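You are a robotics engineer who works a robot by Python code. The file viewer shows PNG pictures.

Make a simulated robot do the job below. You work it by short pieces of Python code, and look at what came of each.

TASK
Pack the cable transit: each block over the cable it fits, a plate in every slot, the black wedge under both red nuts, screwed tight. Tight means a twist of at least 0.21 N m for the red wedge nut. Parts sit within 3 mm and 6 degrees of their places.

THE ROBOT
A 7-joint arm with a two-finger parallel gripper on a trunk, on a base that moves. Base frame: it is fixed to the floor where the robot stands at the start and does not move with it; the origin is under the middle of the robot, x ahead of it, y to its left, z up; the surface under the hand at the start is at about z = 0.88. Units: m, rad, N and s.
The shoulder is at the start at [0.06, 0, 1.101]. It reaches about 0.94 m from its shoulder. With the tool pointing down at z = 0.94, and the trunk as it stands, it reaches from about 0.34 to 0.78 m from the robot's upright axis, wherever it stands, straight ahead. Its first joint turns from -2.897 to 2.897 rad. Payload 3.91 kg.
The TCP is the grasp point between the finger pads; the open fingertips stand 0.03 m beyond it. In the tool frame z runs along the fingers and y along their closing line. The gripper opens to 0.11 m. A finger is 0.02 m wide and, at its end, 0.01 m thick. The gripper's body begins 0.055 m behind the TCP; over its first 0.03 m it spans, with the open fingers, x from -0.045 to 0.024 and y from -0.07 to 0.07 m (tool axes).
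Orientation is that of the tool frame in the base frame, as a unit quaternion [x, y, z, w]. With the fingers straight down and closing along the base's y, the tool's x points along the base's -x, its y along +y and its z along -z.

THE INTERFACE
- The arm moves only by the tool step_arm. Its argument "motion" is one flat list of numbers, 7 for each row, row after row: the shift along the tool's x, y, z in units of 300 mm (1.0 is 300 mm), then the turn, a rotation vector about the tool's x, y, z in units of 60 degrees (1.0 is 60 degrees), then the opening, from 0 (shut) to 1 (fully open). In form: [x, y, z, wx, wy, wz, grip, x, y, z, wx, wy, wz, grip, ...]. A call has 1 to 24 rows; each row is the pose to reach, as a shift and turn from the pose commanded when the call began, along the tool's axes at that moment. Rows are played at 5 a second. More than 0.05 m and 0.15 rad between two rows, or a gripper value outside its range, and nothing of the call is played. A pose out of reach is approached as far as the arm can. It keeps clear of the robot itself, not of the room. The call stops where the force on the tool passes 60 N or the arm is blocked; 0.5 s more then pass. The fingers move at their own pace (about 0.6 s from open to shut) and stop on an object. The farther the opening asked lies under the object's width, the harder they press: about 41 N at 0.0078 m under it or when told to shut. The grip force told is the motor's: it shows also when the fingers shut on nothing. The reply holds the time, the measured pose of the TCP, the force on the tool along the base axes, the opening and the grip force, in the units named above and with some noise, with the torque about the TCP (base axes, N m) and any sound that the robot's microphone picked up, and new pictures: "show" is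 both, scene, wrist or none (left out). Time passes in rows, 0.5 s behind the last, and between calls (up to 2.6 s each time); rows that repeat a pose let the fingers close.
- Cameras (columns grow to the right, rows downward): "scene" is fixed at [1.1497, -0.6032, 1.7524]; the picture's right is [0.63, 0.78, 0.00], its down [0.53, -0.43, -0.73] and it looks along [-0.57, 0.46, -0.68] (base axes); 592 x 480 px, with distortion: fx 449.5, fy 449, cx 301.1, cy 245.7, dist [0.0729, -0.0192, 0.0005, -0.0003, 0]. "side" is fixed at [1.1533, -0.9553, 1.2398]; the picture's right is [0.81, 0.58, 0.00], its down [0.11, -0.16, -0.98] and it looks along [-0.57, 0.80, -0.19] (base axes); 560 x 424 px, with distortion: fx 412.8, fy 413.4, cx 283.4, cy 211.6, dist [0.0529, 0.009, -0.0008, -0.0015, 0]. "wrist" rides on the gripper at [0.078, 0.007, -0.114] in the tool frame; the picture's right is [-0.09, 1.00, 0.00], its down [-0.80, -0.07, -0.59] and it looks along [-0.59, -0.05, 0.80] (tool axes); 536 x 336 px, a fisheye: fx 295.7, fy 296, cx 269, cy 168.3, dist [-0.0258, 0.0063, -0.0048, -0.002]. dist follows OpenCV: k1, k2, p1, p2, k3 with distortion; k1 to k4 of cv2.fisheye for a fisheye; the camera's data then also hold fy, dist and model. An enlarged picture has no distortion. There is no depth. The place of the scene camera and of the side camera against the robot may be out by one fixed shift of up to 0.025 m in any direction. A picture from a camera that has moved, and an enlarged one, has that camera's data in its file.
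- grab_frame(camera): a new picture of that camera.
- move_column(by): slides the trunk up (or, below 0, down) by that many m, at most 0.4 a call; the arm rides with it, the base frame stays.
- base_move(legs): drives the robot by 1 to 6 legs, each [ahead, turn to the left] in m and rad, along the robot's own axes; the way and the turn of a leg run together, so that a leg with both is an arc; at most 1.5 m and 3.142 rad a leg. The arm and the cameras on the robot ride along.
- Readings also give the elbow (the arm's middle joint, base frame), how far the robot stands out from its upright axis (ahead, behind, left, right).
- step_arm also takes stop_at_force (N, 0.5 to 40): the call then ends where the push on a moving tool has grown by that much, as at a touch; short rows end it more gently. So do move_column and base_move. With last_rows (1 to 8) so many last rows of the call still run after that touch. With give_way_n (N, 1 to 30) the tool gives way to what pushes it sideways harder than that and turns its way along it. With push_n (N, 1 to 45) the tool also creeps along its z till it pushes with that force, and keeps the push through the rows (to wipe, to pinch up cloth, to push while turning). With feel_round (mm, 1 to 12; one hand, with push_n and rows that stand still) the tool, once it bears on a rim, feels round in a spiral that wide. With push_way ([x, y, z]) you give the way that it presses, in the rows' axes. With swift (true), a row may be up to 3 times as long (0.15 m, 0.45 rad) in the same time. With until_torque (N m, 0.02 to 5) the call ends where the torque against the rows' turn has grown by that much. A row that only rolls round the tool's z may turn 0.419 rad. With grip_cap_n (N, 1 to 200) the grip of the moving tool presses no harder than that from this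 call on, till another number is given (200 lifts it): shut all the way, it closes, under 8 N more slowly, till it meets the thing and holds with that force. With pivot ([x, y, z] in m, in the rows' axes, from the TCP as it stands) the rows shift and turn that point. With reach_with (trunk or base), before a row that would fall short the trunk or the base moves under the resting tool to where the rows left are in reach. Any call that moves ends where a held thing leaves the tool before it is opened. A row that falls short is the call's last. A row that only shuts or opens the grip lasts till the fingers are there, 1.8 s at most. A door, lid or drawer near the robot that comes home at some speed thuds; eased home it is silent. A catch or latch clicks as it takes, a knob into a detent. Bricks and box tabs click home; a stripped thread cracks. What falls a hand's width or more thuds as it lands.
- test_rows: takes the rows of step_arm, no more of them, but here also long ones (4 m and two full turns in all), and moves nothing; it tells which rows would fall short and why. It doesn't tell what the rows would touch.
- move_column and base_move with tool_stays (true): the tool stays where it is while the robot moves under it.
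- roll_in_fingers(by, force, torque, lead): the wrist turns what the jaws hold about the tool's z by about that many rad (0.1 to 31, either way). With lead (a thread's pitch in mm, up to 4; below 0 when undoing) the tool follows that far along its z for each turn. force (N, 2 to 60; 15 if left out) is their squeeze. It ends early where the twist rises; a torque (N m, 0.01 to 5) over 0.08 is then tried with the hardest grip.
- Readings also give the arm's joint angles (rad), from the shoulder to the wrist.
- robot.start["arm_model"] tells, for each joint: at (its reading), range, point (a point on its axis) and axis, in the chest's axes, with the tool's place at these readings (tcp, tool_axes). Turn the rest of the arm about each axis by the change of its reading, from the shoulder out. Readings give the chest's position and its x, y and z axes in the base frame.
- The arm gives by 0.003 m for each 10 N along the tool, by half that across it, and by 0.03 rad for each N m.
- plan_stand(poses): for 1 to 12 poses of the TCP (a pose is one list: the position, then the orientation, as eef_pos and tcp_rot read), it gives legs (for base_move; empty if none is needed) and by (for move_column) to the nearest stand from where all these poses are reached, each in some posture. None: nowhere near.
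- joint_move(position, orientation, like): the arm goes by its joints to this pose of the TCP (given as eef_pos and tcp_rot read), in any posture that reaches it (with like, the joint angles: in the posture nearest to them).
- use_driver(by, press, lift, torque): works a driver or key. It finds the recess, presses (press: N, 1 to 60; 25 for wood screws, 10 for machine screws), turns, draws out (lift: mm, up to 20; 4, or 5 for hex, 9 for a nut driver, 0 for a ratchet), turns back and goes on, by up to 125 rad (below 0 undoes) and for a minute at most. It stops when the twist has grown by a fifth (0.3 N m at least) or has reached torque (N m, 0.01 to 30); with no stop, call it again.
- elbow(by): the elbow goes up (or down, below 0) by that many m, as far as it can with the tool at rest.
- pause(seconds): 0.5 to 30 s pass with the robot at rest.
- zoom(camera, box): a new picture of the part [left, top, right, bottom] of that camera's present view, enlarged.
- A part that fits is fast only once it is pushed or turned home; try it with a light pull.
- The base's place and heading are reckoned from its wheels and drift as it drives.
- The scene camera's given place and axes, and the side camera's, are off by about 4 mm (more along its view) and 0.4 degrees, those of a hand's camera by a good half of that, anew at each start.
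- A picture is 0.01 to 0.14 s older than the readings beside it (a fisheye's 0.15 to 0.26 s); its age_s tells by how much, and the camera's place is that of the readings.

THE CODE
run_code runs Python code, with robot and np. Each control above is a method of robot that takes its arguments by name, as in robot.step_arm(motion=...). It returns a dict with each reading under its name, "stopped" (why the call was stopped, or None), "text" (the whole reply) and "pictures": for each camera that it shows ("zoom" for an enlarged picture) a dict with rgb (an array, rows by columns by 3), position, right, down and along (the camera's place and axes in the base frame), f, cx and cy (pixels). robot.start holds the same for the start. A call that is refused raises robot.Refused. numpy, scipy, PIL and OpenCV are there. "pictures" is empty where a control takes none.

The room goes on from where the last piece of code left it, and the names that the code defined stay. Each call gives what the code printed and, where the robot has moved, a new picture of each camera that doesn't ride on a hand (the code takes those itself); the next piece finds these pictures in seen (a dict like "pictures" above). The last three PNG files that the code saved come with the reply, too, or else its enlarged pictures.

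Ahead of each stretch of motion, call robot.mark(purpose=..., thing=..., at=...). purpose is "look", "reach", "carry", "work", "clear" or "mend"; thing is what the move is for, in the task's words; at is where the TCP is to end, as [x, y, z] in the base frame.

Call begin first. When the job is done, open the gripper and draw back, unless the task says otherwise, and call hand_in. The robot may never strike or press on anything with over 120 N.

Request:
begin()

```text
The code runs in /workdir/runs/start0.
time: 0.0
eef_pos: [0.2772, -0.3605, 1.2156]
tcp_rot: [0.0, 1.0, -0.001, 0.0]
contact_force: [0.5, -0.3, 0.1]
moment: [0.0, 0.0, -0.03]
finger_gap: 0.11
finger_force: 0.1
joint angles: [0.087, 0.173, -1.061, 1.744, 0.155, 1.314, -1.182]
elbow: [0.1418, -0.0395, 1.472]
trunk travel left (down, up): [-0.546, 0.064]
robot x, y, heading: [-0.0005, 0.0004, -0.002]
stands out: [0.329, 0.25, 0.258, 0.43]
chest position: [0.0005, -0.0004, 1.1004]
chest axes: [[1.0, 0.0, 0.0], [0.0, 1.0, 0.0], [0.0, 0.0, 1.0]]
at 0 s; pictures: scene, side
```

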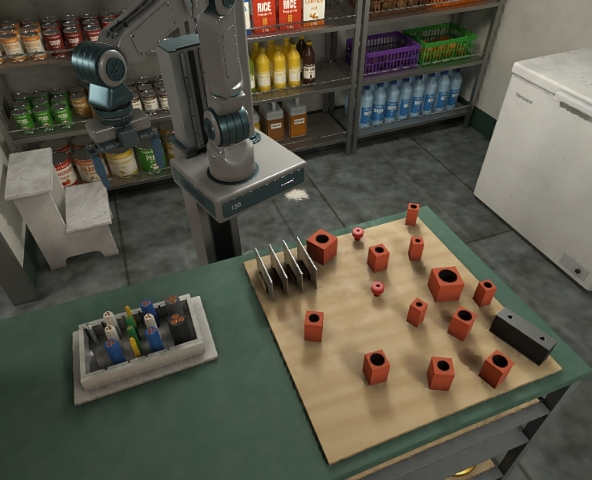

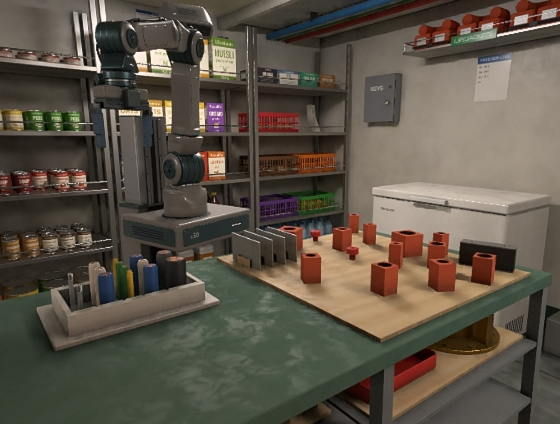

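```python
print(robot.start.keys())
print(robot.start['arm_model'])
print(robot.start['text'] if 'text' in robot.start else '')
for k,v in robot.start['pictures'].items():
    print(k,{a:b for a,b in v.items() if a!='rgb'})
z=robot.zoom(camera='scene',box=[60,270,230,410])
print({a:b for a,b in z['pictures']['zoom'].items() if a!='rgb'}, z['pictures']['zoom']['rgb'].shape)
z=robot.zoom(camera='side',box=[30,240,230,360])
```

```text
dict_keys(['stopped', 'text', 'time', 'eef_pos', 'tcp_rot', 'contact_force', 'moment', 'finger_gap', 'finger_force', 'joint angles', 'elbow', 'trunk travel left (down, up)', 'robot x, y, heading', 'stands out', 'chest position', 'chest axes', 'pictures', 'arm_model'])
{'at': [0.08779, 0.17314, -1.06081, 1.74306, 0.15586, 1.31493, -1.18229], 'range': [[-2.86234, 2.86234], [-1.46608, 2.05949], [-2.56563, 2.56563], [0.03491, 2.56563], [-2.86234, 2.86234], [-2.00713, 2.00713], [-3.00197, 3.00197]], 'point': [[0.06, 0.0, -0.1599], [0.06, 0.0, 0.0001], [0.0795, -0.0017, 0.1124], [0.1404, -0.0402, 0.3712], [0.1905, -0.1469, 0.3792], [0.2779, -0.3601, 0.3193], [0.2779, -0.3602, 0.2493]], 'axis': [[0.0, 0.0, -1.0], [0.0877, 0.9961, 0.0], [0.1716, -0.0151, 0.9851], [0.8992, 0.4109, -0.1503], [0.3671, -0.8955, -0.2516], [0.9253, 0.3793, -0.0001], [0.0005, -0.0015, -1.0]], 'slides': [False, False, False, False, False, False, False], 'tcp': [0.278, -0.3604, 0.1143], 'tool_axes': [[-1.0, -0.0006, -0.0005], [-0.0006, 1.0, -0.0015], [0.0005, -0.0015, -1.0]]}
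time: 0.0
eef_pos: [0.2772, -0.3605, 1.2156]
tcp_rot: [0.0, 1.0, -0.001, 0.0]
contact_force: [0.5, -0.3, 0.1]
moment: [0.0, 0.0, -0.03]
finger_gap: 0.11
finger_force: 0.1
joint angles: [0.087, 0.173, -1.061, 1.744, 0.155, 1.314, -1.182]
elbow: [0.1418, -0.0395, 1.472]
trunk travel left (down, up): [-0.546, 0.064]
robot x, y, heading: [-0.0005, 0.0004, -0.002]
stands out: [0.329, 0.25, 0.258, 0.43]
chest position: [0.0005, -0.0004, 1.1004]
chest axes: [[1.0, 0.0, 0.0], [0.0, 1.0, 0.0], [0.0, 0.0, 1.0]]
scene {'position': array([ 1.1497, -0.6032,  1.7524]), 'right': array([0.6318, 0.7752, 0.    ]), 'down': array([ 0.5263, -0.429 , -0.7342]), 'along': array([-0.5691,  0.4638, -0.679 ]), 'f': 449.5, 'cx': 301.1, 'cy': 245.7, 'fy': 449.0, 'dist': array([ 0.0729, -0.0192,  0.0005, -0.0003,  0.    ]), 'model': 'radial', 'age_s': 0.026}
wrist {'position': array([ 0.1994, -0.3527,  1.3302]), 'right': array([ 0.0884,  0.9961, -0.0011]), 'down': array([ 0.8001, -0.0703,  0.5957]), 'along': array([ 0.5934, -0.0535, -0.8032]), 'f': 295.7, 'cx': 269.0, 'cy': 168.3, 'fy': 296.0, 'dist': array([-0.0258,  0.0063, -0.0048, -0.002 ]), 'model': 'fisheye', 'age_s': 0.177}
side {'position': array([ 1.1533, -0.9553,  1.2398]), 'right': array([0.8124, 0.5831, 0.    ]), 'down': array([ 0.1127, -0.1571, -0.9811]), 'along': array([-0.572 ,  0.7971, -0.1934]), 'f': 412.8, 'cx': 283.4, 'cy': 211.6, 'fy': 413.4, 'dist': array([ 0.0529,  0.009 , -0.0008, -0.0015,  0.    ]), 'model': 'radial', 'age_s': 0.046}
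{'position': array([ 1.1497, -0.6032,  1.7524]), 'right': array([0.6318, 0.7752, 0.    ]), 'down': array([ 0.5263, -0.429 , -0.7342]), 'along': array([-0.5691,  0.4638, -0.679 ]), 'f': 1563.0, 'cx': 829.2, 'cy': -83.0, 'age_s': 0.026} (483, 592, 3)
at 0 s; pictures: 002_zoom.png, 003_zoom.png
```

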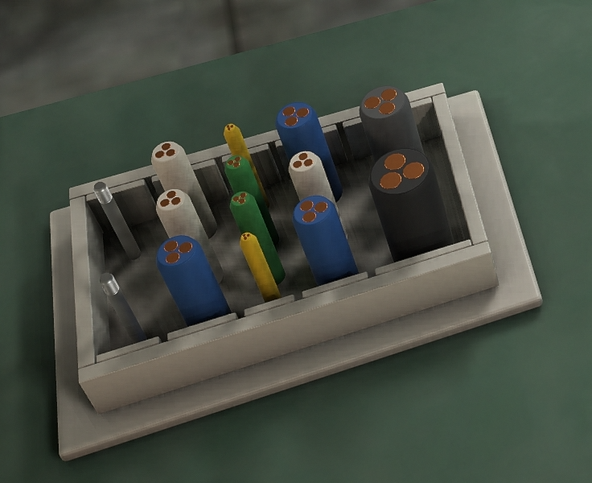

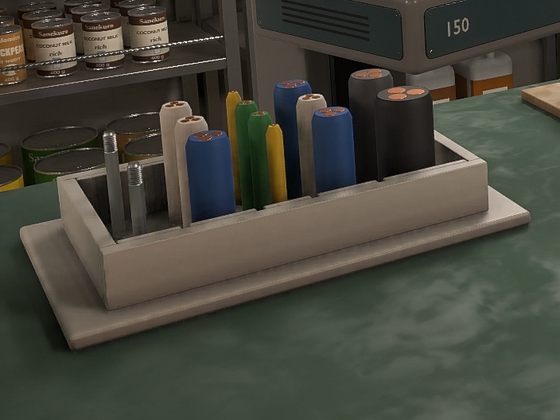

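```python
from PIL import Image
import cv2
def save(p,name,scale=1):
    im=Image.fromarray(p['rgb'] if isinstance(p,dict) else p)
    if scale!=1: im=im.resize((int(im.width*scale),int(im.height*scale)),Image.LANCZOS)
    im.save(name)
save(robot.start['pictures']['wrist'],'w0.png',2)
z=robot.zoom(camera='scene',box=[235,190,435,350]); save(z['pictures']['zoom'],'a.png',1.6)
z=robot.zoom(camera='scene',box=[350,240,570,410]); save(z['pictures']['zoom'],'b.png',1.6)
```

```text
at 0 s; pictures: w0.png, a.png, b.png
```

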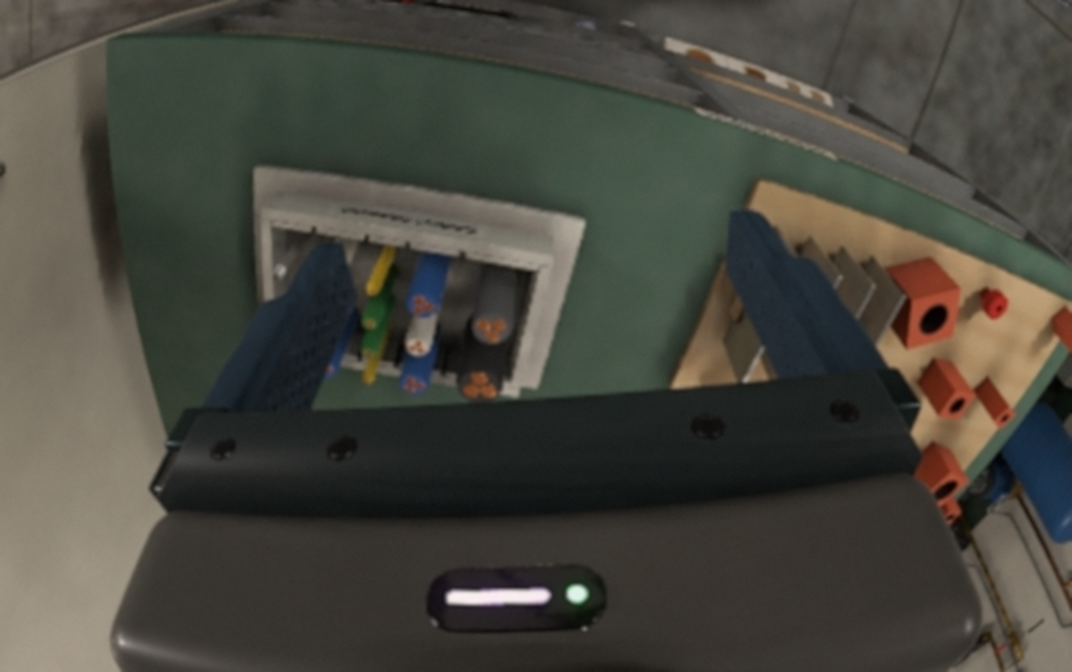

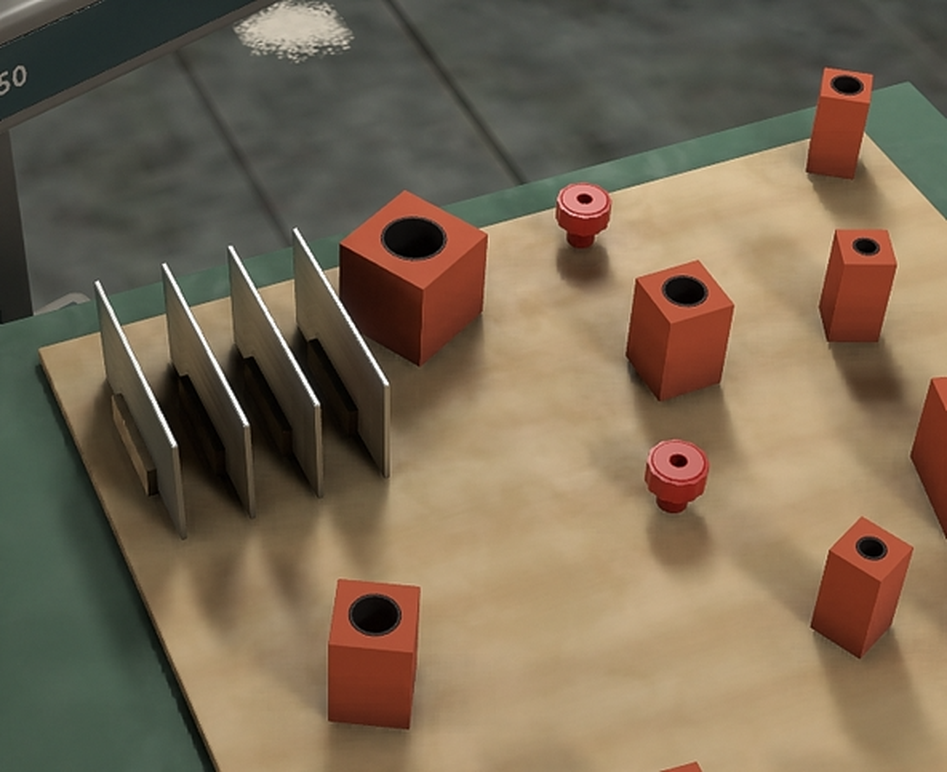

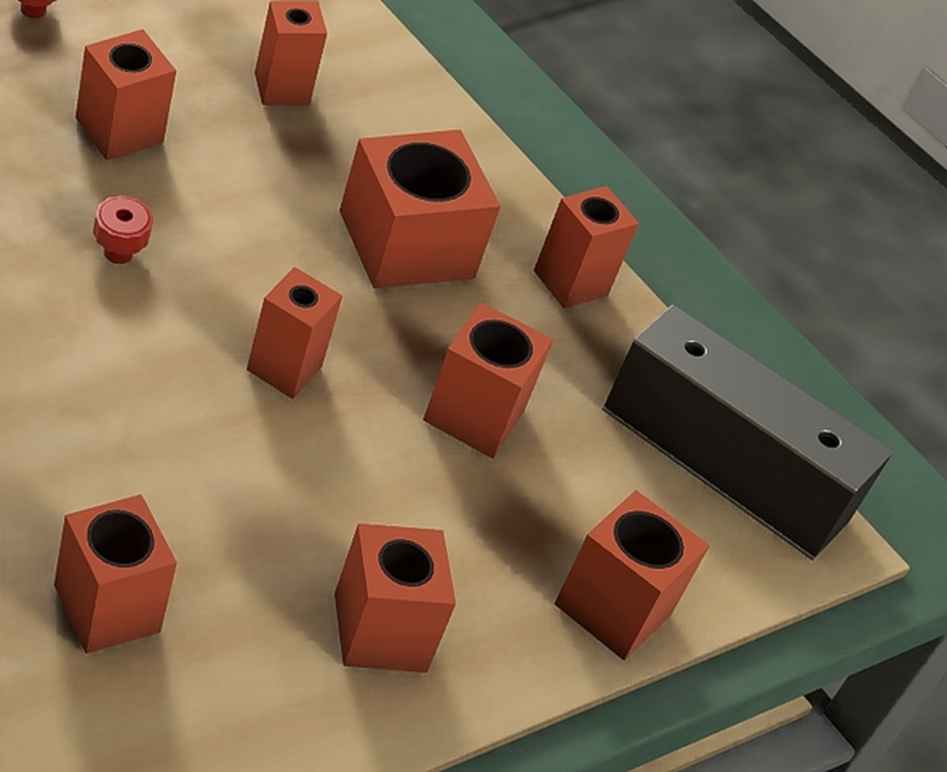

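```python
import pickle
def Z(cam,box):
    p=robot.zoom(camera=cam,box=list(box))['pictures']['zoom']; return p
def proj(p,X):
    X=np.atleast_2d(X)-p['position']
    x=X@p['right'];y=X@p['down'];z=X@p['along']
    fy=p.get('fy',p['f'])
    m=p.get('model')
    a=x/z;b=y/z
    if m=='radial':
        k1,k2,p1,p2,k3=p['dist'];r2=a*a+b*b;s=1+k1*r2+k2*r2**2+k3*r2**3
        a,b=a*s+2*p1*a*b+p2*(r2+2*a*a),b*s+p1*(r2+2*b*b)+2*p2*a*b
    elif m=='fisheye':
        r=np.hypot(x,y);th=np.arctan2(r,z);k=p['dist']
        td=th*(1+k[0]*th**2+k[1]*th**4+k[2]*th**6+k[3]*th**8)
        a=x/np.maximum(r,1e-12)*td;b=y/np.maximum(r,1e-12)*td
    return np.c_[p['f']*a+p['cx'],fy*b+p['cy']]
def ray(p,uv):
    uv=np.atleast_2d(np.array(uv,float));fy=p.get('fy',p['f']);m=p.get('model')
    K=np.array([[p['f'],0,p['cx']],[0,fy,p['cy']],[0,0,1]])
    if m=='radial': ab=cv2.undistortPoints(uv[:,None],K,np.array(p['dist']))[:,0]
    elif m=='fisheye': ab=cv2.fisheye.undistortPoints(uv[:,None],K,np.array(p['dist']))[:,0]
    else: ab=np.c_[(uv[:,0]-p['cx'])/p['f'],(uv[:,1]-p['cy'])/fy]
    d=ab[:,:1]*p['right']+ab[:,1:]*p['down']+p['along']
    return d/np.linalg.norm(d,axis=1)[:,None]
def onz(p,uv,z):
    d=ray(p,uv);t=(z-p['position'][2])/d[:,2]
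    return p['position']+d*t[:,None]
def tri(obs):
    A=np.zeros((3,3));b=np.zeros(3)
    for p,uv in obs:
        d=ray(p,uv)[0];M=np.eye(3)-np.outer(d,d);A+=M;b+=M@p['position']
    X=np.linalg.solve(A,b)
    res=[np.linalg.norm(np.cross(X-p['position'],ray(p,uv)[0])) for p,uv in obs]
    return X,res
def mosaic(cam,box,step=80,zoomf=6.0):
    # composite enlarged, undistorted picture
    base=robot.start['pictures'][cam]
    f=base['f']*zoomf
    tiles=[]
    xs=np.arange(box[0],box[2],step*0.85);ys=np.arange(box[1],box[3],step*0.8*0.85)
    H,W=base['rgb'].shape[:2]
    for x in xs:
        for y in ys:
            x0=min(x,W-step);y0=min(y,H-step*0.8)
            tiles.append(Z(cam,[int(x0),int(y0),int(x0+step),int(y0+step*0.8)]))
    c=ray(base,[[box[0],box[1]],[box[2],box[3]]])
    ab=np.c_[c@base['right'],c@base['down']]/(c@base['along'])[:,None]
    cx,cy=-ab[0]*f;w,h=((ab[1]-ab[0])*f).astype(int)
    acc=np.zeros((h,w,3));wt=np.zeros((h,w))
    for t in tiles:
        s=f/t['f'];M=np.array([[s,0,cx-s*t['cx']],[0,s,cy-s*t['cy']]])
        m=np.zeros(t['rgb'].shape[:2],np.float32);m[3:-3,3:-3]=1
        m=cv2.warpAffine(m,M,(w,h))
        acc+=cv2.warpAffine(t['rgb'],M,(w,h),flags=cv2.INTER_CUBIC)*m[...,None];wt+=m
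    out=dict(position=base['position'],right=base['right'],down=base['down'],along=base['along'],f=f,cx=cx,cy=cy,rgb=np.clip(acc/np.maximum(wt,1e-6)[...,None],0,255).astype(np.uint8))
    return out
SF=mosaic('scene',[62,280,228,412])
DF=mosaic('side',[30,240,228,358])
save(SF,'SF.png');save(DF,'DF.png')
print(SF['rgb'].shape,DF['rgb'].shape)
```

```text
(785, 974, 3) (703, 1156, 3)
at 0 s; pictures: SF.png, DF.png
```

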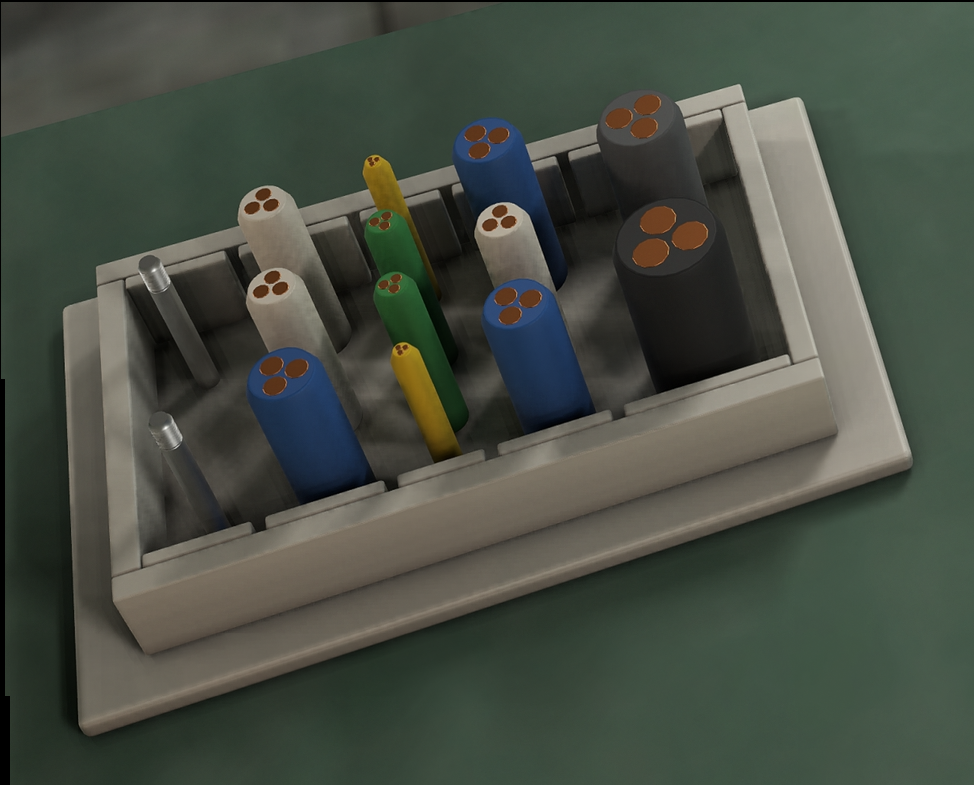

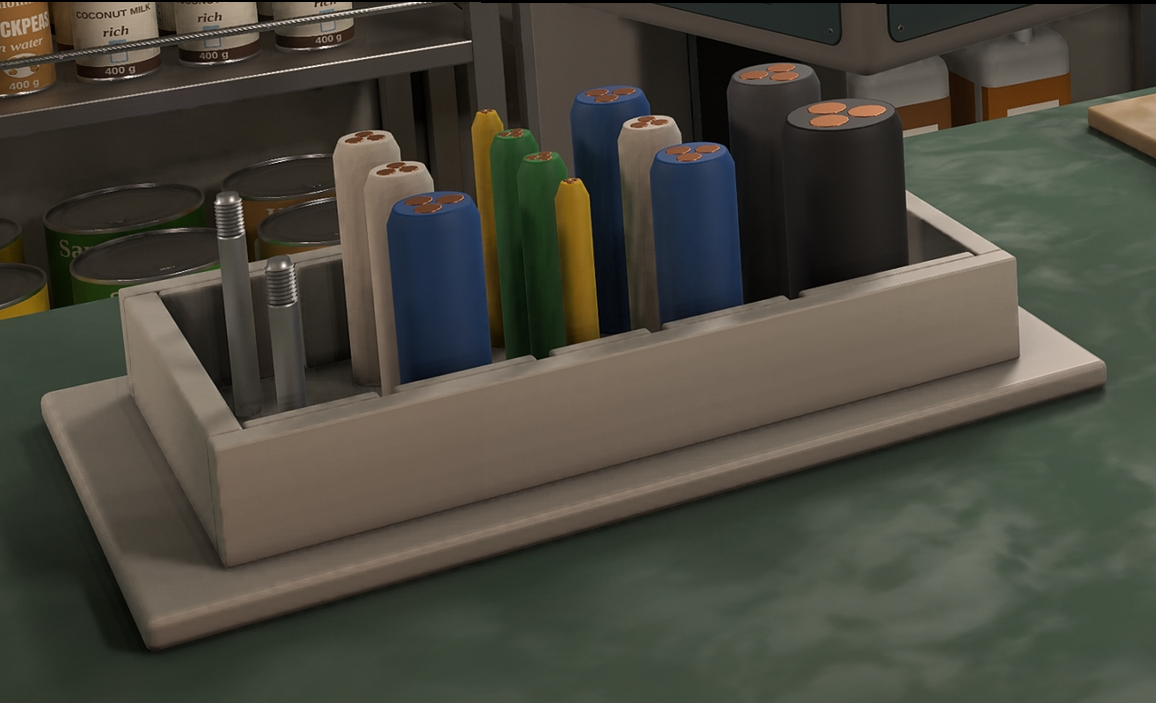

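```python
SB=mosaic('scene',[238,195,575,400])
DB=mosaic('side',[215,200,530,310])
print(SB['rgb'].shape,DB['rgb'].shape)
save(SB,'SB.png');save(DB,'DB.png')
SG=mosaic('scene',[70,90,190,200]); DG=mosaic('side',[80,60,180,165])
h=max(SG['rgb'].shape[0],DG['rgb'].shape[0])
def hcat(ims):
    h=max(i.shape[0] for i in ims)
    return np.hstack([np.pad(i,((0,h-i.shape[0]),(0,0),(0,0))) for i in ims])
save(hcat([SG['rgb'],DG['rgb']]),'G.png');print(SG['rgb'].shape)
```

```text
(1203, 1974, 3) (647, 1860, 3)
(640, 690, 3)
at 0 s; pictures: SB.png, DB.png, G.png
```

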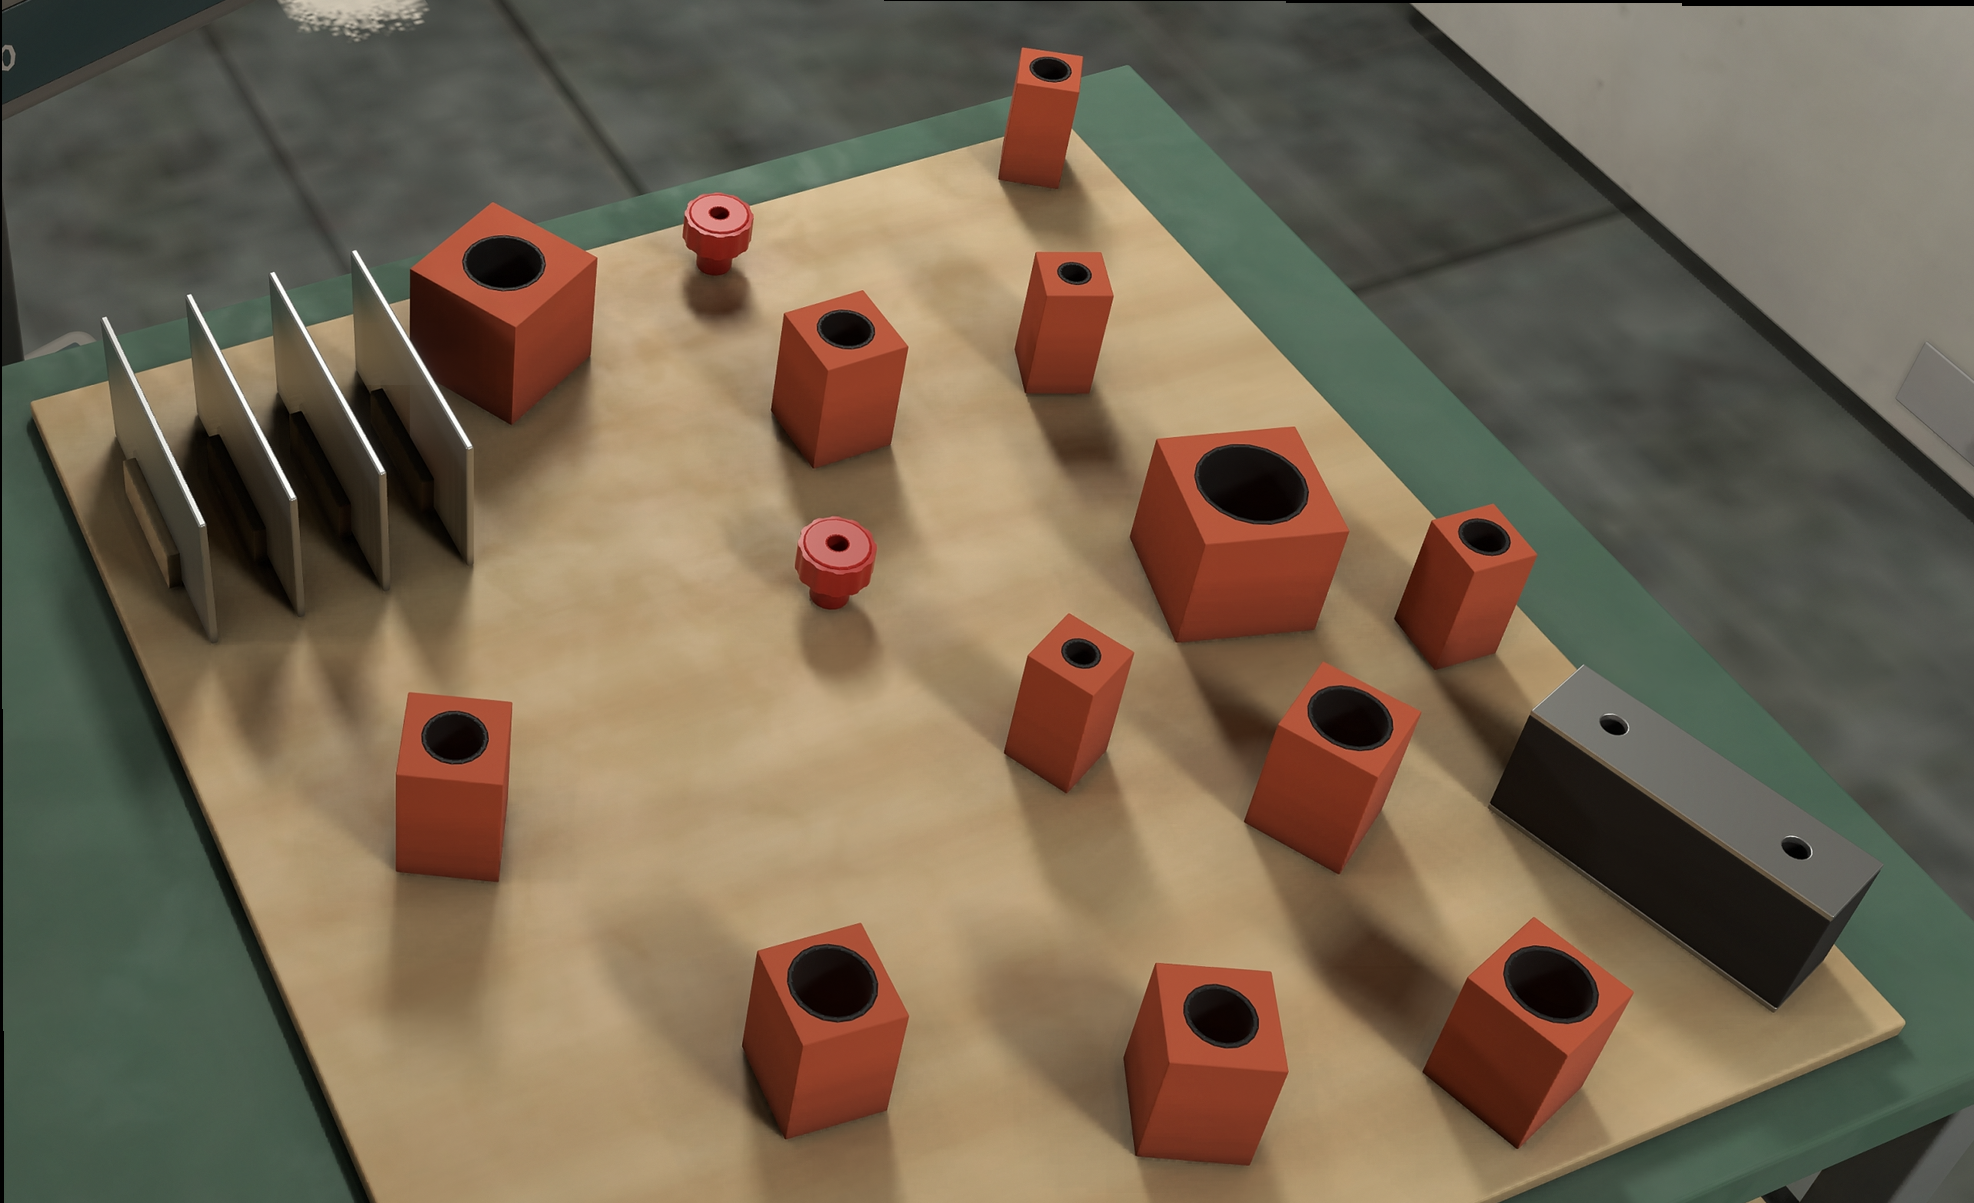

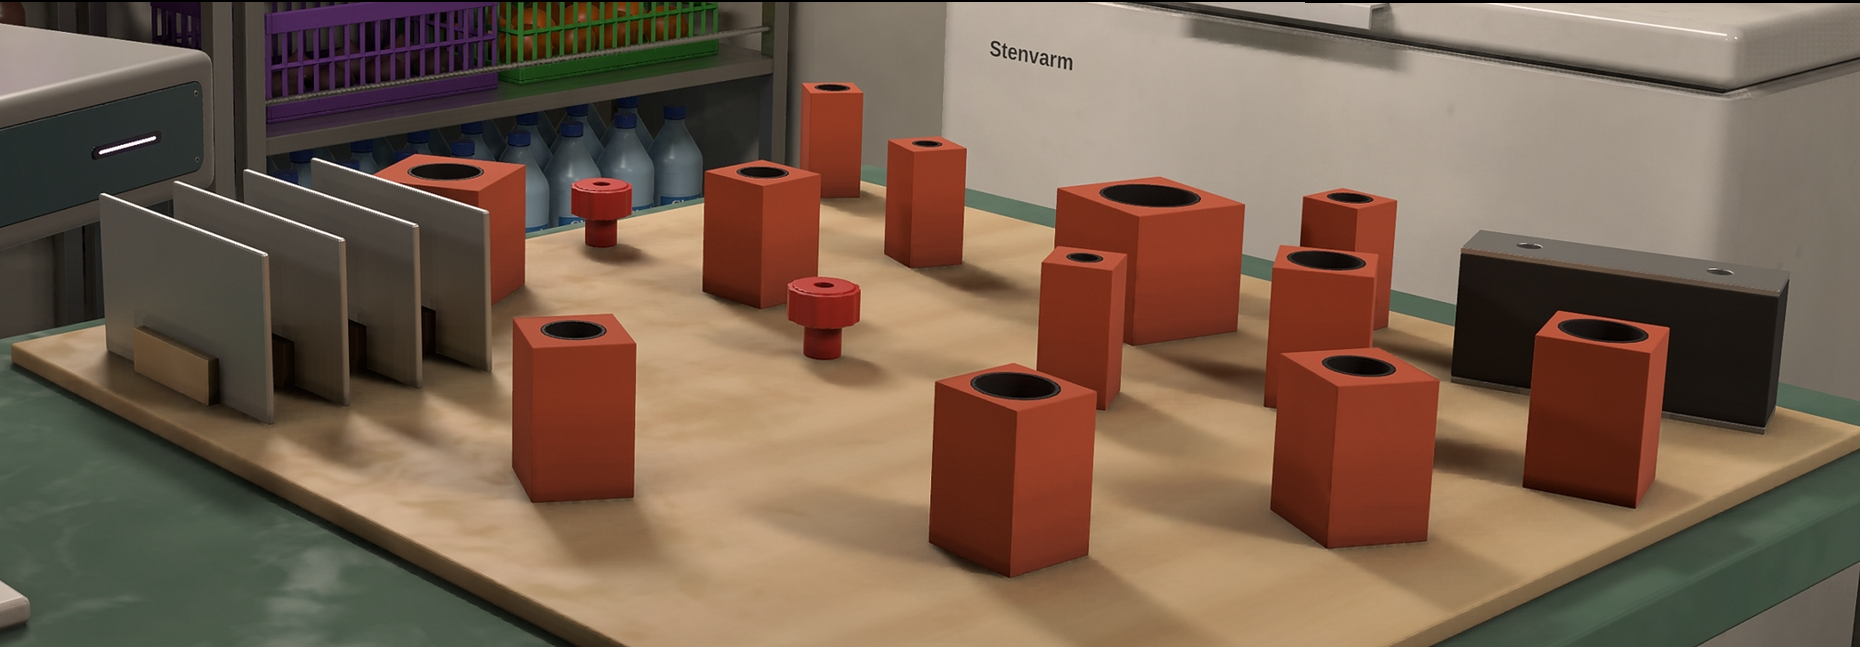

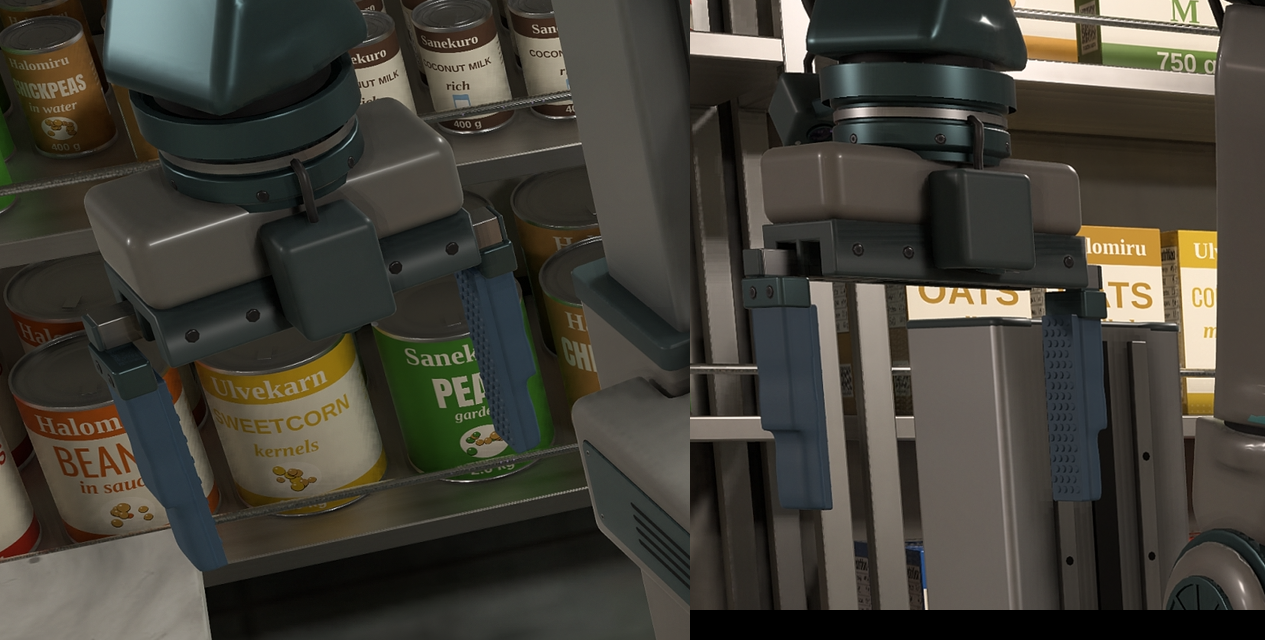

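```python
cabS=dict(w1=(262,200),w2=(271,283),b1=(281,373),y1=(374,160),g1=(381,220),g2=(391,283),y2=(402,349),b2=(484,140),w3=(499,217),b3=(518,302),gr=(637,115),bk=(666,236),s1=(149,262),s2=(161,420),fNL=(112,577),fNR=(820,359),fFL=(96,266),bNL=(147,654),bNR=(836,432))
cabD=dict(w1=(366,137),w2=(397,167),b1=(432,203),y1=(486,111),g1=(513,132),g2=(541,156),y2=(571,180),b2=(609,94),w3=(648,122),b3=(692,152),gr=(772,73),bk=(841,113),s1=(227,194),s2=(279,258),fNL=(215,436),fNR=(1017,255),fFL=(119,291),bNL=(225,567),bNR=(1019,356))
np.set_printoptions(precision=4,suppress=True,linewidth=160)
for k in cabS:
    X,r=tri([(SF,cabS[k]),(DF,cabD[k])]);print(k,X,np.round(r,4))
pairs=[((408,692),(514,318)),((512,702),(612,314)),((503,785),(636,343)),((397,774),(532,347)),((396,871),(532,502)),((499,882),(634,497)),
((758,951),(936,381)),((861,923),(1015,364)),((909,1016),(1097,390)),((803,1046),(1017,410)),((786,1139),(1010,577)),((887,1110),(1088,554)),
((1022,47),(803,83)),((1079,92),(862,91)),((1059,188),(859,197)),((1206,545),(1139,215)),((1177,642),(1134,345)),((1349,532),(1245,205)),
((105,318),(102,195)),((203,525),(266,253)),((214,641),(271,421)),((355,252),(314,159)),((470,447),(487,211)),((470,566),(490,371)),
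((719,213),(601,184)),((837,543),(823,285)),((1613,724),(1529,245)),((1796,847),(1720,271)),((1532,712),(1461,249)),((1832,918),(1781,292)),((1775,1011),(1763,433))]
for a,b in pairs:
    X,r=tri([(SB,a),(DB,b)]);print(a,X,np.round(r,4))
for a,b in [((215,568),(820-690,509)),((520,450),(1075-690,500))]:
    print(tri([(SG,a),(DG,b)]))
```

```text
w1 [ 0.4064 -0.5368  0.9841] [0.0036 0.0036]
w2 [ 0.445  -0.5489  0.9848] [0.0038 0.0038]
b1 [ 0.4837 -0.561   0.9846] [0.0037 0.0037]
y1 [ 0.4139 -0.4979  0.9842] [0.004 0.004]
g1 [ 0.4431 -0.5072  0.9849] [0.0036 0.0036]
g2 [ 0.4717 -0.516   0.9847] [0.0036 0.0036]
y2 [ 0.5007 -0.5249  0.985 ] [0.0037 0.0037]
b2 [ 0.431  -0.4622  0.9844] [0.0037 0.0037]
w3 [ 0.468  -0.4735  0.9843] [0.0035 0.0035]
b3 [ 0.507  -0.485   0.9845] [0.0038 0.0038]
gr [ 0.4555 -0.4125  0.9841] [0.0037 0.0037]
bk [ 0.5143 -0.4311  0.985 ] [0.0035 0.0035]
s1 [ 0.3988 -0.5789  0.9748] [0.0043 0.0043]
s2 [ 0.4683 -0.6002  0.9756] [0.0043 0.0043]
fNL [ 0.4892 -0.635   0.939 ] [0.003 0.003]
fNR [ 0.563  -0.4023  0.9374] [0.0014 0.0014]
fFL [ 0.3514 -0.5935  0.9363] [0.004 0.004]
bNL [ 0.4962 -0.6384  0.9026] [0.004 0.004]
bNR [ 0.5691 -0.4067  0.9035] [0.0032 0.0032]
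(408, 692) [ 0.6572 -0.1905  0.9624] [0.0029 0.0029]
(512, 702) [ 0.6848 -0.1634  0.9621] [0.0032 0.0032]
(503, 785) [ 0.7118 -0.1914  0.9626] [0.0031 0.0031]
(397, 774) [ 0.6836 -0.2181  0.9627] [0.0033 0.0033]
(396, 871) [ 0.6837 -0.2178  0.9026] [0.0029 0.0029]
(499, 882) [ 0.7118 -0.1908  0.9024] [0.003 0.003]
(758, 951) [ 0.8207 -0.17    0.9634] [0.0027 0.0027]
(861, 923) [ 0.8351 -0.1341  0.963 ] [0.0025 0.0025]
(909, 1016) [ 0.8711 -0.1494  0.9644] [0.0026 0.0026]
(803, 1046) [ 0.8566 -0.1851  0.9642] [0.0026 0.0026]
(786, 1139) [ 0.8565 -0.184   0.9039] [0.0025 0.0025]
(887, 1110) [ 0.8709 -0.1485  0.9039] [0.0026 0.0026]
(1022, 47) [0.5359 0.2942 0.9596] [0.0039 0.0039]
(1079, 92) [0.5766 0.2866 0.961 ] [0.0045 0.0045]
(1059, 188) [0.576  0.2889 0.8999] [0.0045 0.0045]
(1206, 545) [0.7986 0.0993 0.9634] [0.0035 0.0035]
(1177, 642) [0.7987 0.1011 0.9031] [0.003 0.003]
(1349, 532) [0.8296 0.1499 0.9622] [0.0034 0.0034]
(105, 318) [ 0.4244 -0.1665  0.9714] [0.0041 0.0041]
(203, 525) [ 0.5489 -0.2059  0.9739] [0.0036 0.0036]
(214, 641) [ 0.549  -0.2042  0.9027] [0.0035 0.0035]
(355, 252) [ 0.459  -0.0579  0.9718] [0.0041 0.0041]
(470, 447) [ 0.5825 -0.097   0.9736] [0.0035 0.0035]
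(470, 566) [ 0.5836 -0.0956  0.9018] [0.0034 0.0034]
(719, 213) [0.5097 0.1188 0.9319] [0.0041 0.0041]
(837, 543) [0.6898 0.0097 0.9339] [0.0034 0.0034]
(1613, 724) [0.9503 0.1437 0.9642] [0.0029 0.0029]
(1796, 847) [1.0223 0.1446 0.9646] [0.0027 0.0027]
(1532, 712) [0.9274 0.127  0.9624] [0.0033 0.0033]
(1832, 918) [1.0462 0.1272 0.964 ] [0.0024 0.0024]
(1775, 1011) [1.0458 0.1288 0.9049] [0.003 0.003]
(array([ 0.2878, -0.424 ,  1.1976]), [np.float64(0.004167049447927364), np.float64(0.00416704944792751)])
(array([ 0.2833, -0.3062,  1.1966]), [np.float64(0.005460368551335804), np.float64(0.005460368551335799)])
at 0 s; pictures: none, as the robot has not moved
```

```python
from scipy.spatial.transform import Rotation as Rot
from scipy.optimize import least_squares
from scipy.ndimage import map_coordinates, gaussian_filter
def corr(p,c):
    q=dict(p);R=Rot.from_rotvec(c[3:6]).as_matrix()
    q['position']=p['position']+c[:3]
    # orthonormalise
    M=np.array([p['right'],p['down'],p['along']]).T;U,_,V=np.linalg.svd(M);M=R@U@V
    q['right'],q['down'],q['along']=M.T
    return q
topS=dict(A=[(493,202),(598,258),(515,326),(411,269)],B=[(863,291),(908,346),(828,370),(784,312)],C=[(1022,47),(1083,56),(1079,92),(1017,83)],
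D=[(1036,252),(1102,252),(1113,295),(1044,295)],E=[(1157,439),(1296,427),(1349,532),(1206,545)],F=[(1432,519),(1494,504),(1537,555),(1474,572)],
G=[(1069,613),(1134,653),(1094,696),(1028,656)],H=[(1324,662),(1421,712),(1378,777),(1279,724)],I=[(408,692),(512,702),(503,785),(397,774)],
J=[(758,951),(861,923),(909,1016),(803,1046)],K=[(1156,963),(1271,971),(1288,1073),(1169,1063)],L=[(1534,917),(1634,992),(1568,1055),(1468,978)])
# first: camera corrections from point pairs + level constraints
allp=[((SB,a),(DB,b)) for a,b in pairs]+[((SF,cabS[k]),(DF,cabD[k])) for k in cabS]
lev=[[0,1,2,3,6,7,8,9,12,13,15,17],[4,5,10,11,14,16],list(range(len(pairs),len(pairs)+12))]
def f(x):
    r=[];P=[]
    for (p,a),(q,b) in allp:
        p2=corr(p,x[:6]);q2=corr(q,x[6:12]);X,_=tri([(p2,a),(q2,b)]);P.append(X)
        r+=list((proj(p2,X)[0]-a)/1.5)+list((proj(q2,X)[0]-b)/1.5)
    P=np.array(P)
    for l in lev: r+=list((P[l,2]-P[l,2].mean())/0.0005)
    r+=list(x[:3]/0.004)+list(x[3:6]/0.007)+list(x[6:9]/0.004)+list(x[9:12]/0.007)
    return np.array(r)
s=least_squares(f,np.zeros(12),loss='soft_l1',x_scale=0.004);cc=s.x;print(cc,np.sqrt(np.mean(s.fun**2)))
zt=np.mean([tri([(corr(SB,cc[:6]),pairs[i][0]),(corr(DB,cc[6:]),pairs[i][1])])[0][2] for i in lev[0]]);print(zt)
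blk={}
for k,v in topS.items():
    P=onz(corr(SB,cc[:6]),v,zt);c=P.mean(0);e=np.roll(P,-1,0)-P
    yaw=np.angle(np.mean(np.exp(4j*np.arctan2(e[:,1],e[:,0]))))/4
    blk[k]=[c[0],c[1],yaw,np.linalg.norm(e,axis=1).mean()];print(k,c,np.degrees(yaw).round(1),np.linalg.norm(e,axis=1))
sc=corr(robot.start['pictures']['scene'],cc[:6]);sd=corr(robot.start['pictures']['side'],cc[6:])
print('table edge',onz(sc,[(0,320),(245,256),(428,206),(590,372)],zt-0.068))
save(Z('scene',[150,130,330,280]),'a.png',1.5);save(Z('side',[100,170,280,300]),'b.png',1.5)
```

```text
[ 0.0004 -0.0025  0.0012 -0.0008  0.0013  0.0038 -0.0004  0.0025 -0.0012  0.0031  0.0042 -0.0032] 0.5087753595730319
0.9703886718438728
A [ 0.5046 -0.0144  0.9704] 10.9 [0.0583 0.0574 0.0568 0.0579]
B [0.6276 0.0702 0.9704] -17.1 [0.0372 0.0382 0.0383 0.0378]
C [0.5635 0.2755 0.9704] 36.7 [0.0286 0.0284 0.0286 0.0287]
D [0.6651 0.1727 0.9704] -40.2 [0.0288 0.0278 0.0296 0.0278]
E [0.7925 0.1302 0.9704] -32.4 [0.0584 0.0581 0.0579 0.0582]
F [0.8674 0.1778 0.9704] -21.8 [0.028  0.0283 0.0284 0.029 ]
G [0.8071 0.0095 0.9704] 8.2 [0.0286 0.028  0.0284 0.0286]
H [0.8891 0.0626 0.9704] 12.0 [0.0379 0.038  0.0382 0.0378]
I [ 0.6892 -0.1982  0.9704] 44.1 [0.0386 0.0381 0.0383 0.0379]
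J [ 0.8484 -0.1665  0.9704] -22.0 [0.0381 0.0382 0.0383 0.0383]
K [ 0.9386 -0.0755  0.9704] -44.4 [0.0382 0.0389 0.0383 0.0384]
L [1.0005 0.0204 0.9704] 0.1 [0.0383 0.0382 0.038  0.0384]
table edge [[ 0.1913 -0.727   0.9024]
 [ 0.369  -0.1718  0.9024]
 [ 0.5384  0.3875  0.9024]
 [ 1.1161  0.197   0.9024]]
at 0 s; pictures: a.png, b.png
```

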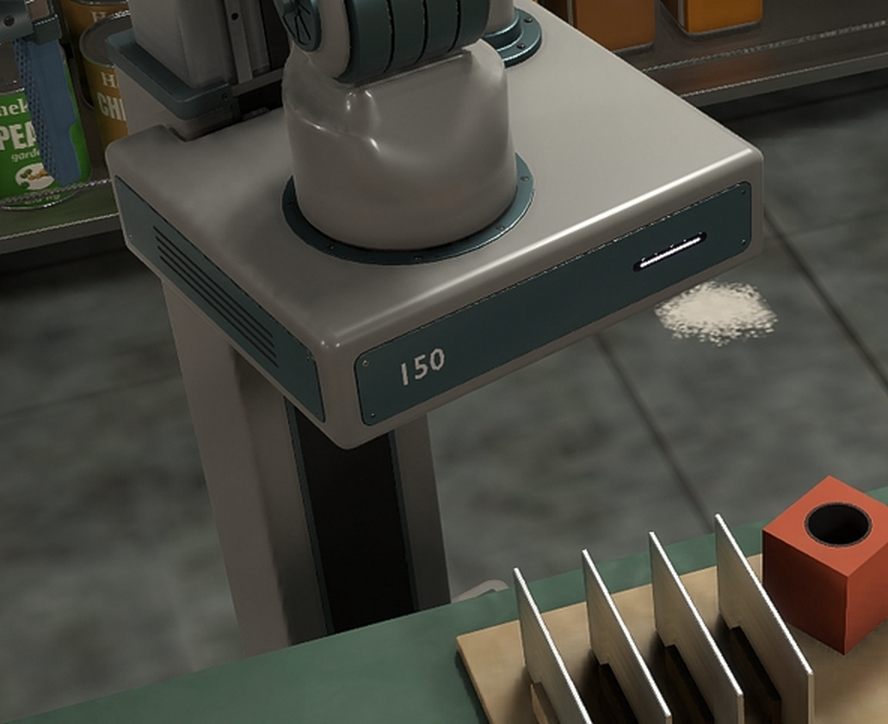

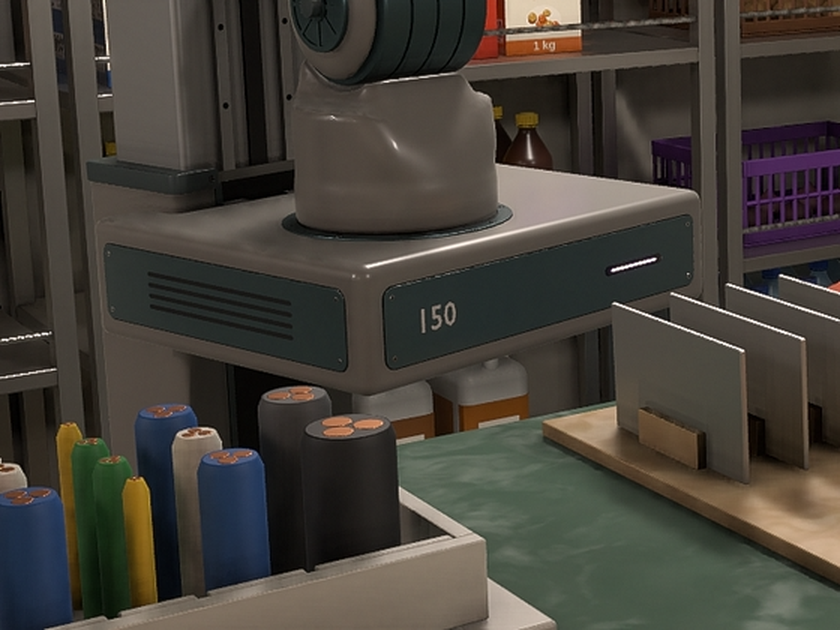

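```python
save(Z('scene',[200,215,290,290]),'a.png',1.3);save(Z('side',[300,270,560,424]),'b.png',1.5)
save(Z('wrist',[100,0,536,200]),'c.png',2)
for z in [0.1,0.2,0.3,0.4]:print(onz(sc,[(252,247)],z))
print(tri([(sc,(220,206)),(sd,(179,226))]),tri([(sc,(221,221)),(sd,(179,253))]),tri([(sc,(305,161)),(sd,(250,210))]))
print(robot.plan_stand(poses=[[0.995,0.025,0.955,0,1,0,0],[0.46,-0.6,0.98,0,1,0,0]]))
```

```text
[[-0.402   0.3054  0.1   ]]
[[-0.3081  0.2503  0.2   ]]
[[-0.2142  0.1952  0.3   ]]
[[-0.1204  0.1401  0.4   ]]
(array([ 0.1979, -0.1439,  0.9601]), [np.float64(0.005802831700607025), np.float64(0.005802831700606931)]) (array([ 0.1605, -0.1246,  0.8672]), [np.float64(2.3156932125641054e-05), np.float64(2.31569321257678e-05)]) (array([0.1712, 0.2043, 0.9557]), [np.float64(0.0029646545822269448), np.float64(0.002964654582226948)])
{'stopped': None, 'text': 'legs: None\nby: None', 'legs': None, 'by': None, 'pictures': {}}
at 0 s; pictures: scene, side, a.png, b.png, c.png
```

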